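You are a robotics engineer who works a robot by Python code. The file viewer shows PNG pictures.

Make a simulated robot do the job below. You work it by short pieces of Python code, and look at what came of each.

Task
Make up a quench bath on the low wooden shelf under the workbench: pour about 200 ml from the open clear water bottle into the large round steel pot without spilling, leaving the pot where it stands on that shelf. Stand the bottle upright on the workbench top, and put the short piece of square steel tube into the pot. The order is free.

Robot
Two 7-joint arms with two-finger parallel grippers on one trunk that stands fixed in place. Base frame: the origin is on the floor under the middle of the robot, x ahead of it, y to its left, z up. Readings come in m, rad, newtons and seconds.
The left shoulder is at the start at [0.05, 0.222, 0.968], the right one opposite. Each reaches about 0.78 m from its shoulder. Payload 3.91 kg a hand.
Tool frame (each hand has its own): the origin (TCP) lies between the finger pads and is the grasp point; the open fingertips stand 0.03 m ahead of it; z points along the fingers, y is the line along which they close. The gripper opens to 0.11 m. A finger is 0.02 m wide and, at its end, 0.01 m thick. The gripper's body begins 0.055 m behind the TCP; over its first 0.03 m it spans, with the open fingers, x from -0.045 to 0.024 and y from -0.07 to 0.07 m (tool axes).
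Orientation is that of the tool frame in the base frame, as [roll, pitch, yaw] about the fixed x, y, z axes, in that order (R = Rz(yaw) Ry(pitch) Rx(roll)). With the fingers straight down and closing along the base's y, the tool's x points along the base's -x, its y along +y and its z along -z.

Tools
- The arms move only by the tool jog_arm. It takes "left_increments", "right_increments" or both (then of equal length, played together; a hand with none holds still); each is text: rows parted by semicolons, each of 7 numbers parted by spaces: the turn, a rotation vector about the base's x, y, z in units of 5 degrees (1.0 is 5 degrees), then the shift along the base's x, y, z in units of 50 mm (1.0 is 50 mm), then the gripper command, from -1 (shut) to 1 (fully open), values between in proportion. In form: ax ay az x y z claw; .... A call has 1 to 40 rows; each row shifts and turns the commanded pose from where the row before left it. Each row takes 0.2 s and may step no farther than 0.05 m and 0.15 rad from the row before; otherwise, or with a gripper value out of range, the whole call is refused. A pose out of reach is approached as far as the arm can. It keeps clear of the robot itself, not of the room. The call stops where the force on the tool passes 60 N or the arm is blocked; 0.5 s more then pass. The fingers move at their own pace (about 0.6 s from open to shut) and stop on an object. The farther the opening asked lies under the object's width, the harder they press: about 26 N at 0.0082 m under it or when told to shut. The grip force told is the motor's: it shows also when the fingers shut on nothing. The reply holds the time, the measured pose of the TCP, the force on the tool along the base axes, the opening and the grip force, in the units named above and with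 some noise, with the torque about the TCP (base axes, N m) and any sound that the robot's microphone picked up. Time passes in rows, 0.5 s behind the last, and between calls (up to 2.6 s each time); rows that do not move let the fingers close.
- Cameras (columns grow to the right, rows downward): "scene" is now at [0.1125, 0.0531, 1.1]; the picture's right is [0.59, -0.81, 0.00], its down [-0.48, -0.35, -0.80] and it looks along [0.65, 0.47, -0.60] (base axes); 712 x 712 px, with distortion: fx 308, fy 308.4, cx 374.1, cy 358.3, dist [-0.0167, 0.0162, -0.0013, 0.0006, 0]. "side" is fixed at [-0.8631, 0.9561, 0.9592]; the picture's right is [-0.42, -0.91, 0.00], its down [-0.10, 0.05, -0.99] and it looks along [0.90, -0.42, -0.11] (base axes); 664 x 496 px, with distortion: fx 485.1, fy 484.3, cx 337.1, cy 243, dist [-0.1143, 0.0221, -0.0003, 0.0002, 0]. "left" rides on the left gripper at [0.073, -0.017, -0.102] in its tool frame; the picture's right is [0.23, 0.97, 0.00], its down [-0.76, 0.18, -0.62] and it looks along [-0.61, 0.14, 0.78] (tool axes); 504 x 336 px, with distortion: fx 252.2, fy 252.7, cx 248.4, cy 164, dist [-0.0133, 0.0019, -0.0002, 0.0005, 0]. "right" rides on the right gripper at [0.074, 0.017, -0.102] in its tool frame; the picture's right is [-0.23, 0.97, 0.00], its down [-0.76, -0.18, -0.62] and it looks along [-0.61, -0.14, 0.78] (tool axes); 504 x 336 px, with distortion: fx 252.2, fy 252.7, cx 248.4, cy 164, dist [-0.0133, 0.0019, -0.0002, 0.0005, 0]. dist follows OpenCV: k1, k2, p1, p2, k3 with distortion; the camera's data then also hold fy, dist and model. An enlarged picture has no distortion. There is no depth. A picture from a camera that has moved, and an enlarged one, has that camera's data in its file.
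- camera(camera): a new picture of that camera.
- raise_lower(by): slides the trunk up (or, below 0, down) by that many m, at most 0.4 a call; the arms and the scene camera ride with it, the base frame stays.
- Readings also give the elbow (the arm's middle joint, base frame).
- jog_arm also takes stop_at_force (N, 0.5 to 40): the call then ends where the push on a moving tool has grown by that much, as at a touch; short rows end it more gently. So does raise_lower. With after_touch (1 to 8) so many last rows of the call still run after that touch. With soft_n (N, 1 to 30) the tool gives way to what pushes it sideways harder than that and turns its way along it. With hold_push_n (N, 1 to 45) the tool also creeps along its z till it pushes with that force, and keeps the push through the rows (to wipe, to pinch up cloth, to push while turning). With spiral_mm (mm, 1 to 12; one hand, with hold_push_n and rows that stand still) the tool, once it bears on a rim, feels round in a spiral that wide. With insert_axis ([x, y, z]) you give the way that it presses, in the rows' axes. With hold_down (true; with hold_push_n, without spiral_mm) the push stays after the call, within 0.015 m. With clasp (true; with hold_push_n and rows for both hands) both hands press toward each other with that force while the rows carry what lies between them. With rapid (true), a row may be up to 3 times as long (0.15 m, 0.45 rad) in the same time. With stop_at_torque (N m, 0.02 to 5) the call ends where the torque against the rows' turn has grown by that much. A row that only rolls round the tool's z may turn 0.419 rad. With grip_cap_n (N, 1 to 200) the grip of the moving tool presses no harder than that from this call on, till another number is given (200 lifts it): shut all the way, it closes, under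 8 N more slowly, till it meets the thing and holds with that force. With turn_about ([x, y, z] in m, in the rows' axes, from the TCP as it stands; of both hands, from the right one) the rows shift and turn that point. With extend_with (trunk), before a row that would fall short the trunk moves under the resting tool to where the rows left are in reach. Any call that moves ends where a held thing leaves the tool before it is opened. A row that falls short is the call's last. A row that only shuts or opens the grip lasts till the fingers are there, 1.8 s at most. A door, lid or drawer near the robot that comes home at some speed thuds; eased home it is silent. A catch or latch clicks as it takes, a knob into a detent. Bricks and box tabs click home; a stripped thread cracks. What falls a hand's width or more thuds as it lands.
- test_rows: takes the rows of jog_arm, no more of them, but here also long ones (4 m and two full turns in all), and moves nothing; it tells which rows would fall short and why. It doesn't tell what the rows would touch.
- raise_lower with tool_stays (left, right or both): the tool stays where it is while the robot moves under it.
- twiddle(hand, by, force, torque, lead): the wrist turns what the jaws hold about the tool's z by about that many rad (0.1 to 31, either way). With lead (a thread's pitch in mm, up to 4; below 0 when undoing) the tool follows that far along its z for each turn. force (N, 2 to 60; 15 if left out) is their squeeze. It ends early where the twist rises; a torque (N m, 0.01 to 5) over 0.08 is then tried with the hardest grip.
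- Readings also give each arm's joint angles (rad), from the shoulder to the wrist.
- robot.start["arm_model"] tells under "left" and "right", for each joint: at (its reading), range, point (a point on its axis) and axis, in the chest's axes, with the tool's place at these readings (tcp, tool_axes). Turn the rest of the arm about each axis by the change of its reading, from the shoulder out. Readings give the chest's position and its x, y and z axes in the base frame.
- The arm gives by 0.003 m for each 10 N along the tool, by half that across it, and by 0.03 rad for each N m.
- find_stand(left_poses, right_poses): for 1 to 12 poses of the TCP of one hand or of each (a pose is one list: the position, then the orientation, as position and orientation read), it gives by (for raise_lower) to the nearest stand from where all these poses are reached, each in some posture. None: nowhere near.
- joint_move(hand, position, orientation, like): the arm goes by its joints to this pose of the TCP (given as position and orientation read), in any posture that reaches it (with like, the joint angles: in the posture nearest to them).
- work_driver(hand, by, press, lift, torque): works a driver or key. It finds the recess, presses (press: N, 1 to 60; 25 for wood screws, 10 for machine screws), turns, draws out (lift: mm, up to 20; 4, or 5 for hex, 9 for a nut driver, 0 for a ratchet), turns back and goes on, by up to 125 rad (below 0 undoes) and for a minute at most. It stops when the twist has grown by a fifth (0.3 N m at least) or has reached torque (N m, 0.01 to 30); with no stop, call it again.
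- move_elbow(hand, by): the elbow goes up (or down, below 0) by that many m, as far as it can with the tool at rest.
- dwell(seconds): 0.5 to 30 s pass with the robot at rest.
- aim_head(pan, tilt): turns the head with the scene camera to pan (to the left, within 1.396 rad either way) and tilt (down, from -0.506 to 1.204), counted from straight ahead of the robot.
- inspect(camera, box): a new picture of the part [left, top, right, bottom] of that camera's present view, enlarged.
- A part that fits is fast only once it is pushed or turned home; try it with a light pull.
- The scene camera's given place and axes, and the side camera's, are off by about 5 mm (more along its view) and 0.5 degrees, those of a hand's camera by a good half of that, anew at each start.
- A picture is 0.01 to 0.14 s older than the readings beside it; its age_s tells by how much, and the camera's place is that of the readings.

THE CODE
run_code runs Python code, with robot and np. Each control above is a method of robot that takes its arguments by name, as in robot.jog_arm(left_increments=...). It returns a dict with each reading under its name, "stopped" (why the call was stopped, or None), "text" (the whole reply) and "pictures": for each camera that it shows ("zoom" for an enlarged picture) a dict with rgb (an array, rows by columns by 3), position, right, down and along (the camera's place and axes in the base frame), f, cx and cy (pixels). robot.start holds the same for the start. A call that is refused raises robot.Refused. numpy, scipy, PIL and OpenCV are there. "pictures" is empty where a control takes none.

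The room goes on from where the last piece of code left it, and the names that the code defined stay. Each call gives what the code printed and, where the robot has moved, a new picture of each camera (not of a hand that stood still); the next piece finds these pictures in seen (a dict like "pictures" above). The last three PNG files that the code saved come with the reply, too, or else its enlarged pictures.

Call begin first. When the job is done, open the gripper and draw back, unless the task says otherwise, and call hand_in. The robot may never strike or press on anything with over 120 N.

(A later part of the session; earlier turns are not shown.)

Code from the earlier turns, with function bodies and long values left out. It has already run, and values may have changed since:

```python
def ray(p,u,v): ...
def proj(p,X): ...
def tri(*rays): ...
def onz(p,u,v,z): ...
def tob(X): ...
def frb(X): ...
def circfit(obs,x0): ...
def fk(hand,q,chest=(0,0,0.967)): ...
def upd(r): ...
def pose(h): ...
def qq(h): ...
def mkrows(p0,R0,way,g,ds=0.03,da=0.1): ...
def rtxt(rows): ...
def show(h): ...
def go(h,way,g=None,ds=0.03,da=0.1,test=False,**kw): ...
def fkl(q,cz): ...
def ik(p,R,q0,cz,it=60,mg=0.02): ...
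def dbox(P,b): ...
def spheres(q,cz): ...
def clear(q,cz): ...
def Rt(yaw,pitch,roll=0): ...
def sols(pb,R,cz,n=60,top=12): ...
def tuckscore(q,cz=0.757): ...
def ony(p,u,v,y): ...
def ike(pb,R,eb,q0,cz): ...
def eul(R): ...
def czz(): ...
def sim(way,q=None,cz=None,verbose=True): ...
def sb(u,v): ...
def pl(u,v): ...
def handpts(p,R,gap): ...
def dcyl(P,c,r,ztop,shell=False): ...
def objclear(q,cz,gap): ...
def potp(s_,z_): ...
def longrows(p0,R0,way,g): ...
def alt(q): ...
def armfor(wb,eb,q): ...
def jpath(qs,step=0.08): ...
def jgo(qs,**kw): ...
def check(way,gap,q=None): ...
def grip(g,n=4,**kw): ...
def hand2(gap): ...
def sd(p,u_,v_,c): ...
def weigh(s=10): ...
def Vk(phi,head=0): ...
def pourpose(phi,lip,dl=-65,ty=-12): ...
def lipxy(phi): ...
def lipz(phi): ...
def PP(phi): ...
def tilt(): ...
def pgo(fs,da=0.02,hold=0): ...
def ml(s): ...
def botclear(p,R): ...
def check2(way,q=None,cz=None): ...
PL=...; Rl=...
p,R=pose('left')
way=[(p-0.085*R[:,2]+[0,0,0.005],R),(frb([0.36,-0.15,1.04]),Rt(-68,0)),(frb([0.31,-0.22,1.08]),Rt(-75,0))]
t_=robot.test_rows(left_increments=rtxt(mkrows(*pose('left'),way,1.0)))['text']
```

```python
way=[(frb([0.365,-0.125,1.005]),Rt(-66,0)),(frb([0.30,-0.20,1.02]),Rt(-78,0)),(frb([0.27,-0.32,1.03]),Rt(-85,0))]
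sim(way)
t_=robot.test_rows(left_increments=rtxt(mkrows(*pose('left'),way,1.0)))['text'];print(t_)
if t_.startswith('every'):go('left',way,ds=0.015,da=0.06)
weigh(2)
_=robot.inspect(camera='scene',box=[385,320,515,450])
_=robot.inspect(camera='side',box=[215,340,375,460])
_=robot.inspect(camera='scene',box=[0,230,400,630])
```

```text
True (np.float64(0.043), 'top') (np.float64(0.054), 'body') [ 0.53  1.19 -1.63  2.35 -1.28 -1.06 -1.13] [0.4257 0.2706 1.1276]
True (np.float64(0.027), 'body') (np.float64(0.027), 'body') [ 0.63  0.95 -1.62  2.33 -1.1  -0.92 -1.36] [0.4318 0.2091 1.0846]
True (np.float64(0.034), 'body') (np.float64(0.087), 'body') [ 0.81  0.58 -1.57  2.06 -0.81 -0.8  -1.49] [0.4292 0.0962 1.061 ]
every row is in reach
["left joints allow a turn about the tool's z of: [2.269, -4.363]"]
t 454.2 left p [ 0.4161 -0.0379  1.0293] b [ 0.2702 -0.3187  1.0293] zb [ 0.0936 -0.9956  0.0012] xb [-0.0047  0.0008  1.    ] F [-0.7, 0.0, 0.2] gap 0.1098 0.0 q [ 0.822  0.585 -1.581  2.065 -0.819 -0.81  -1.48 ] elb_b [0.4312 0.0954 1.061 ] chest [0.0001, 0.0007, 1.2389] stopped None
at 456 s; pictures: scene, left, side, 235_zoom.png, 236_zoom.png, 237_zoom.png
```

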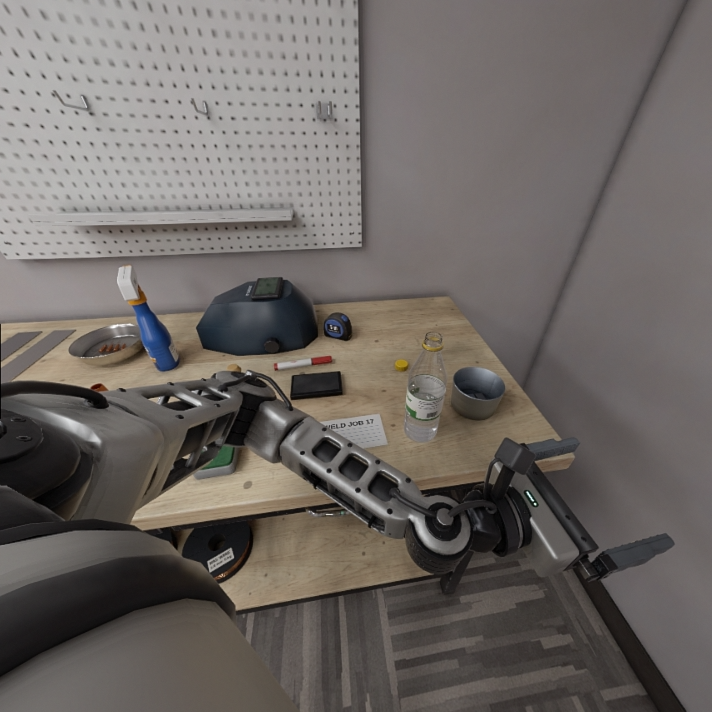

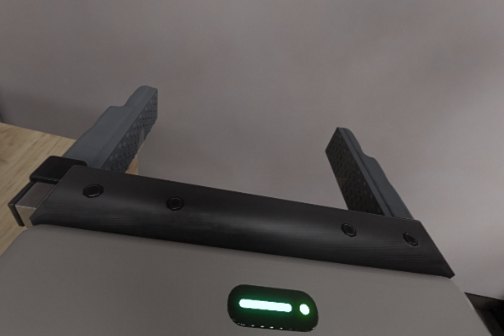

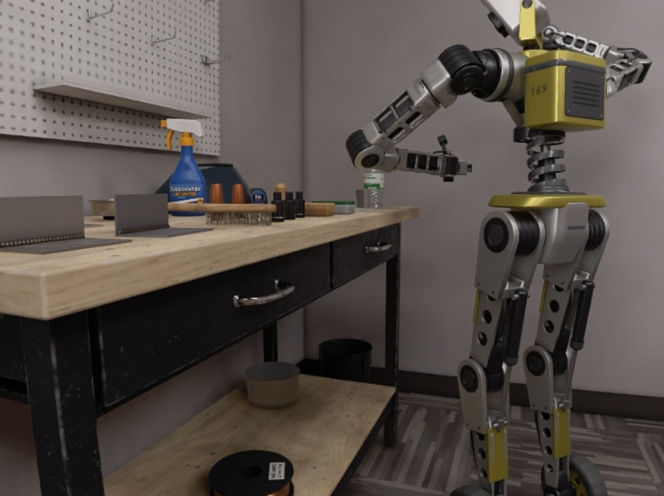

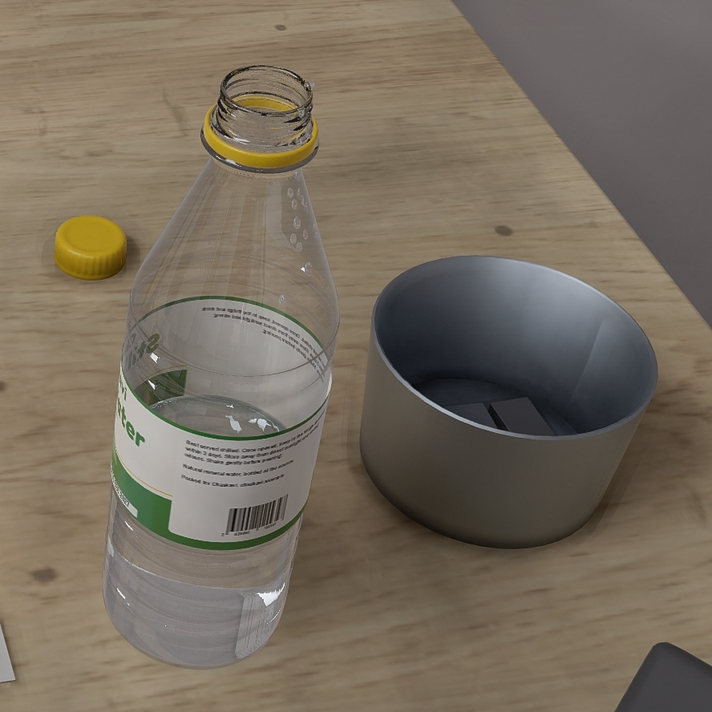

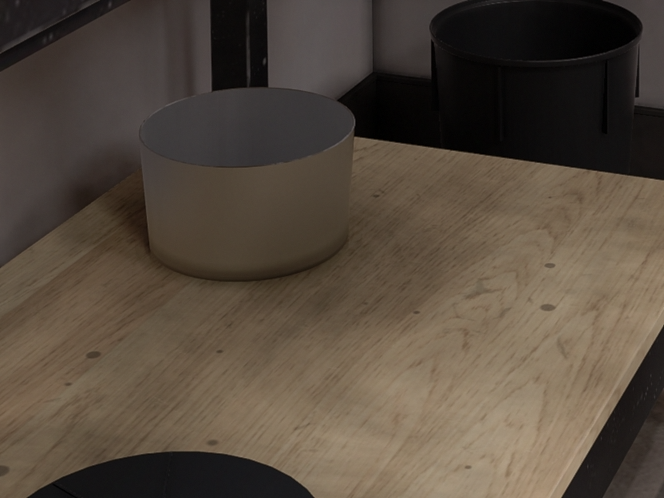

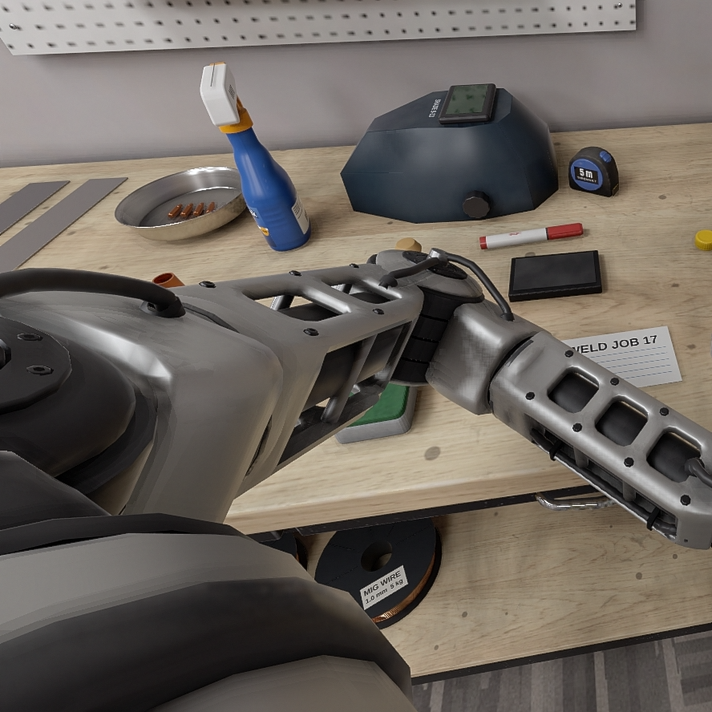

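Request:
hand_in()

```text
Handed in.
```

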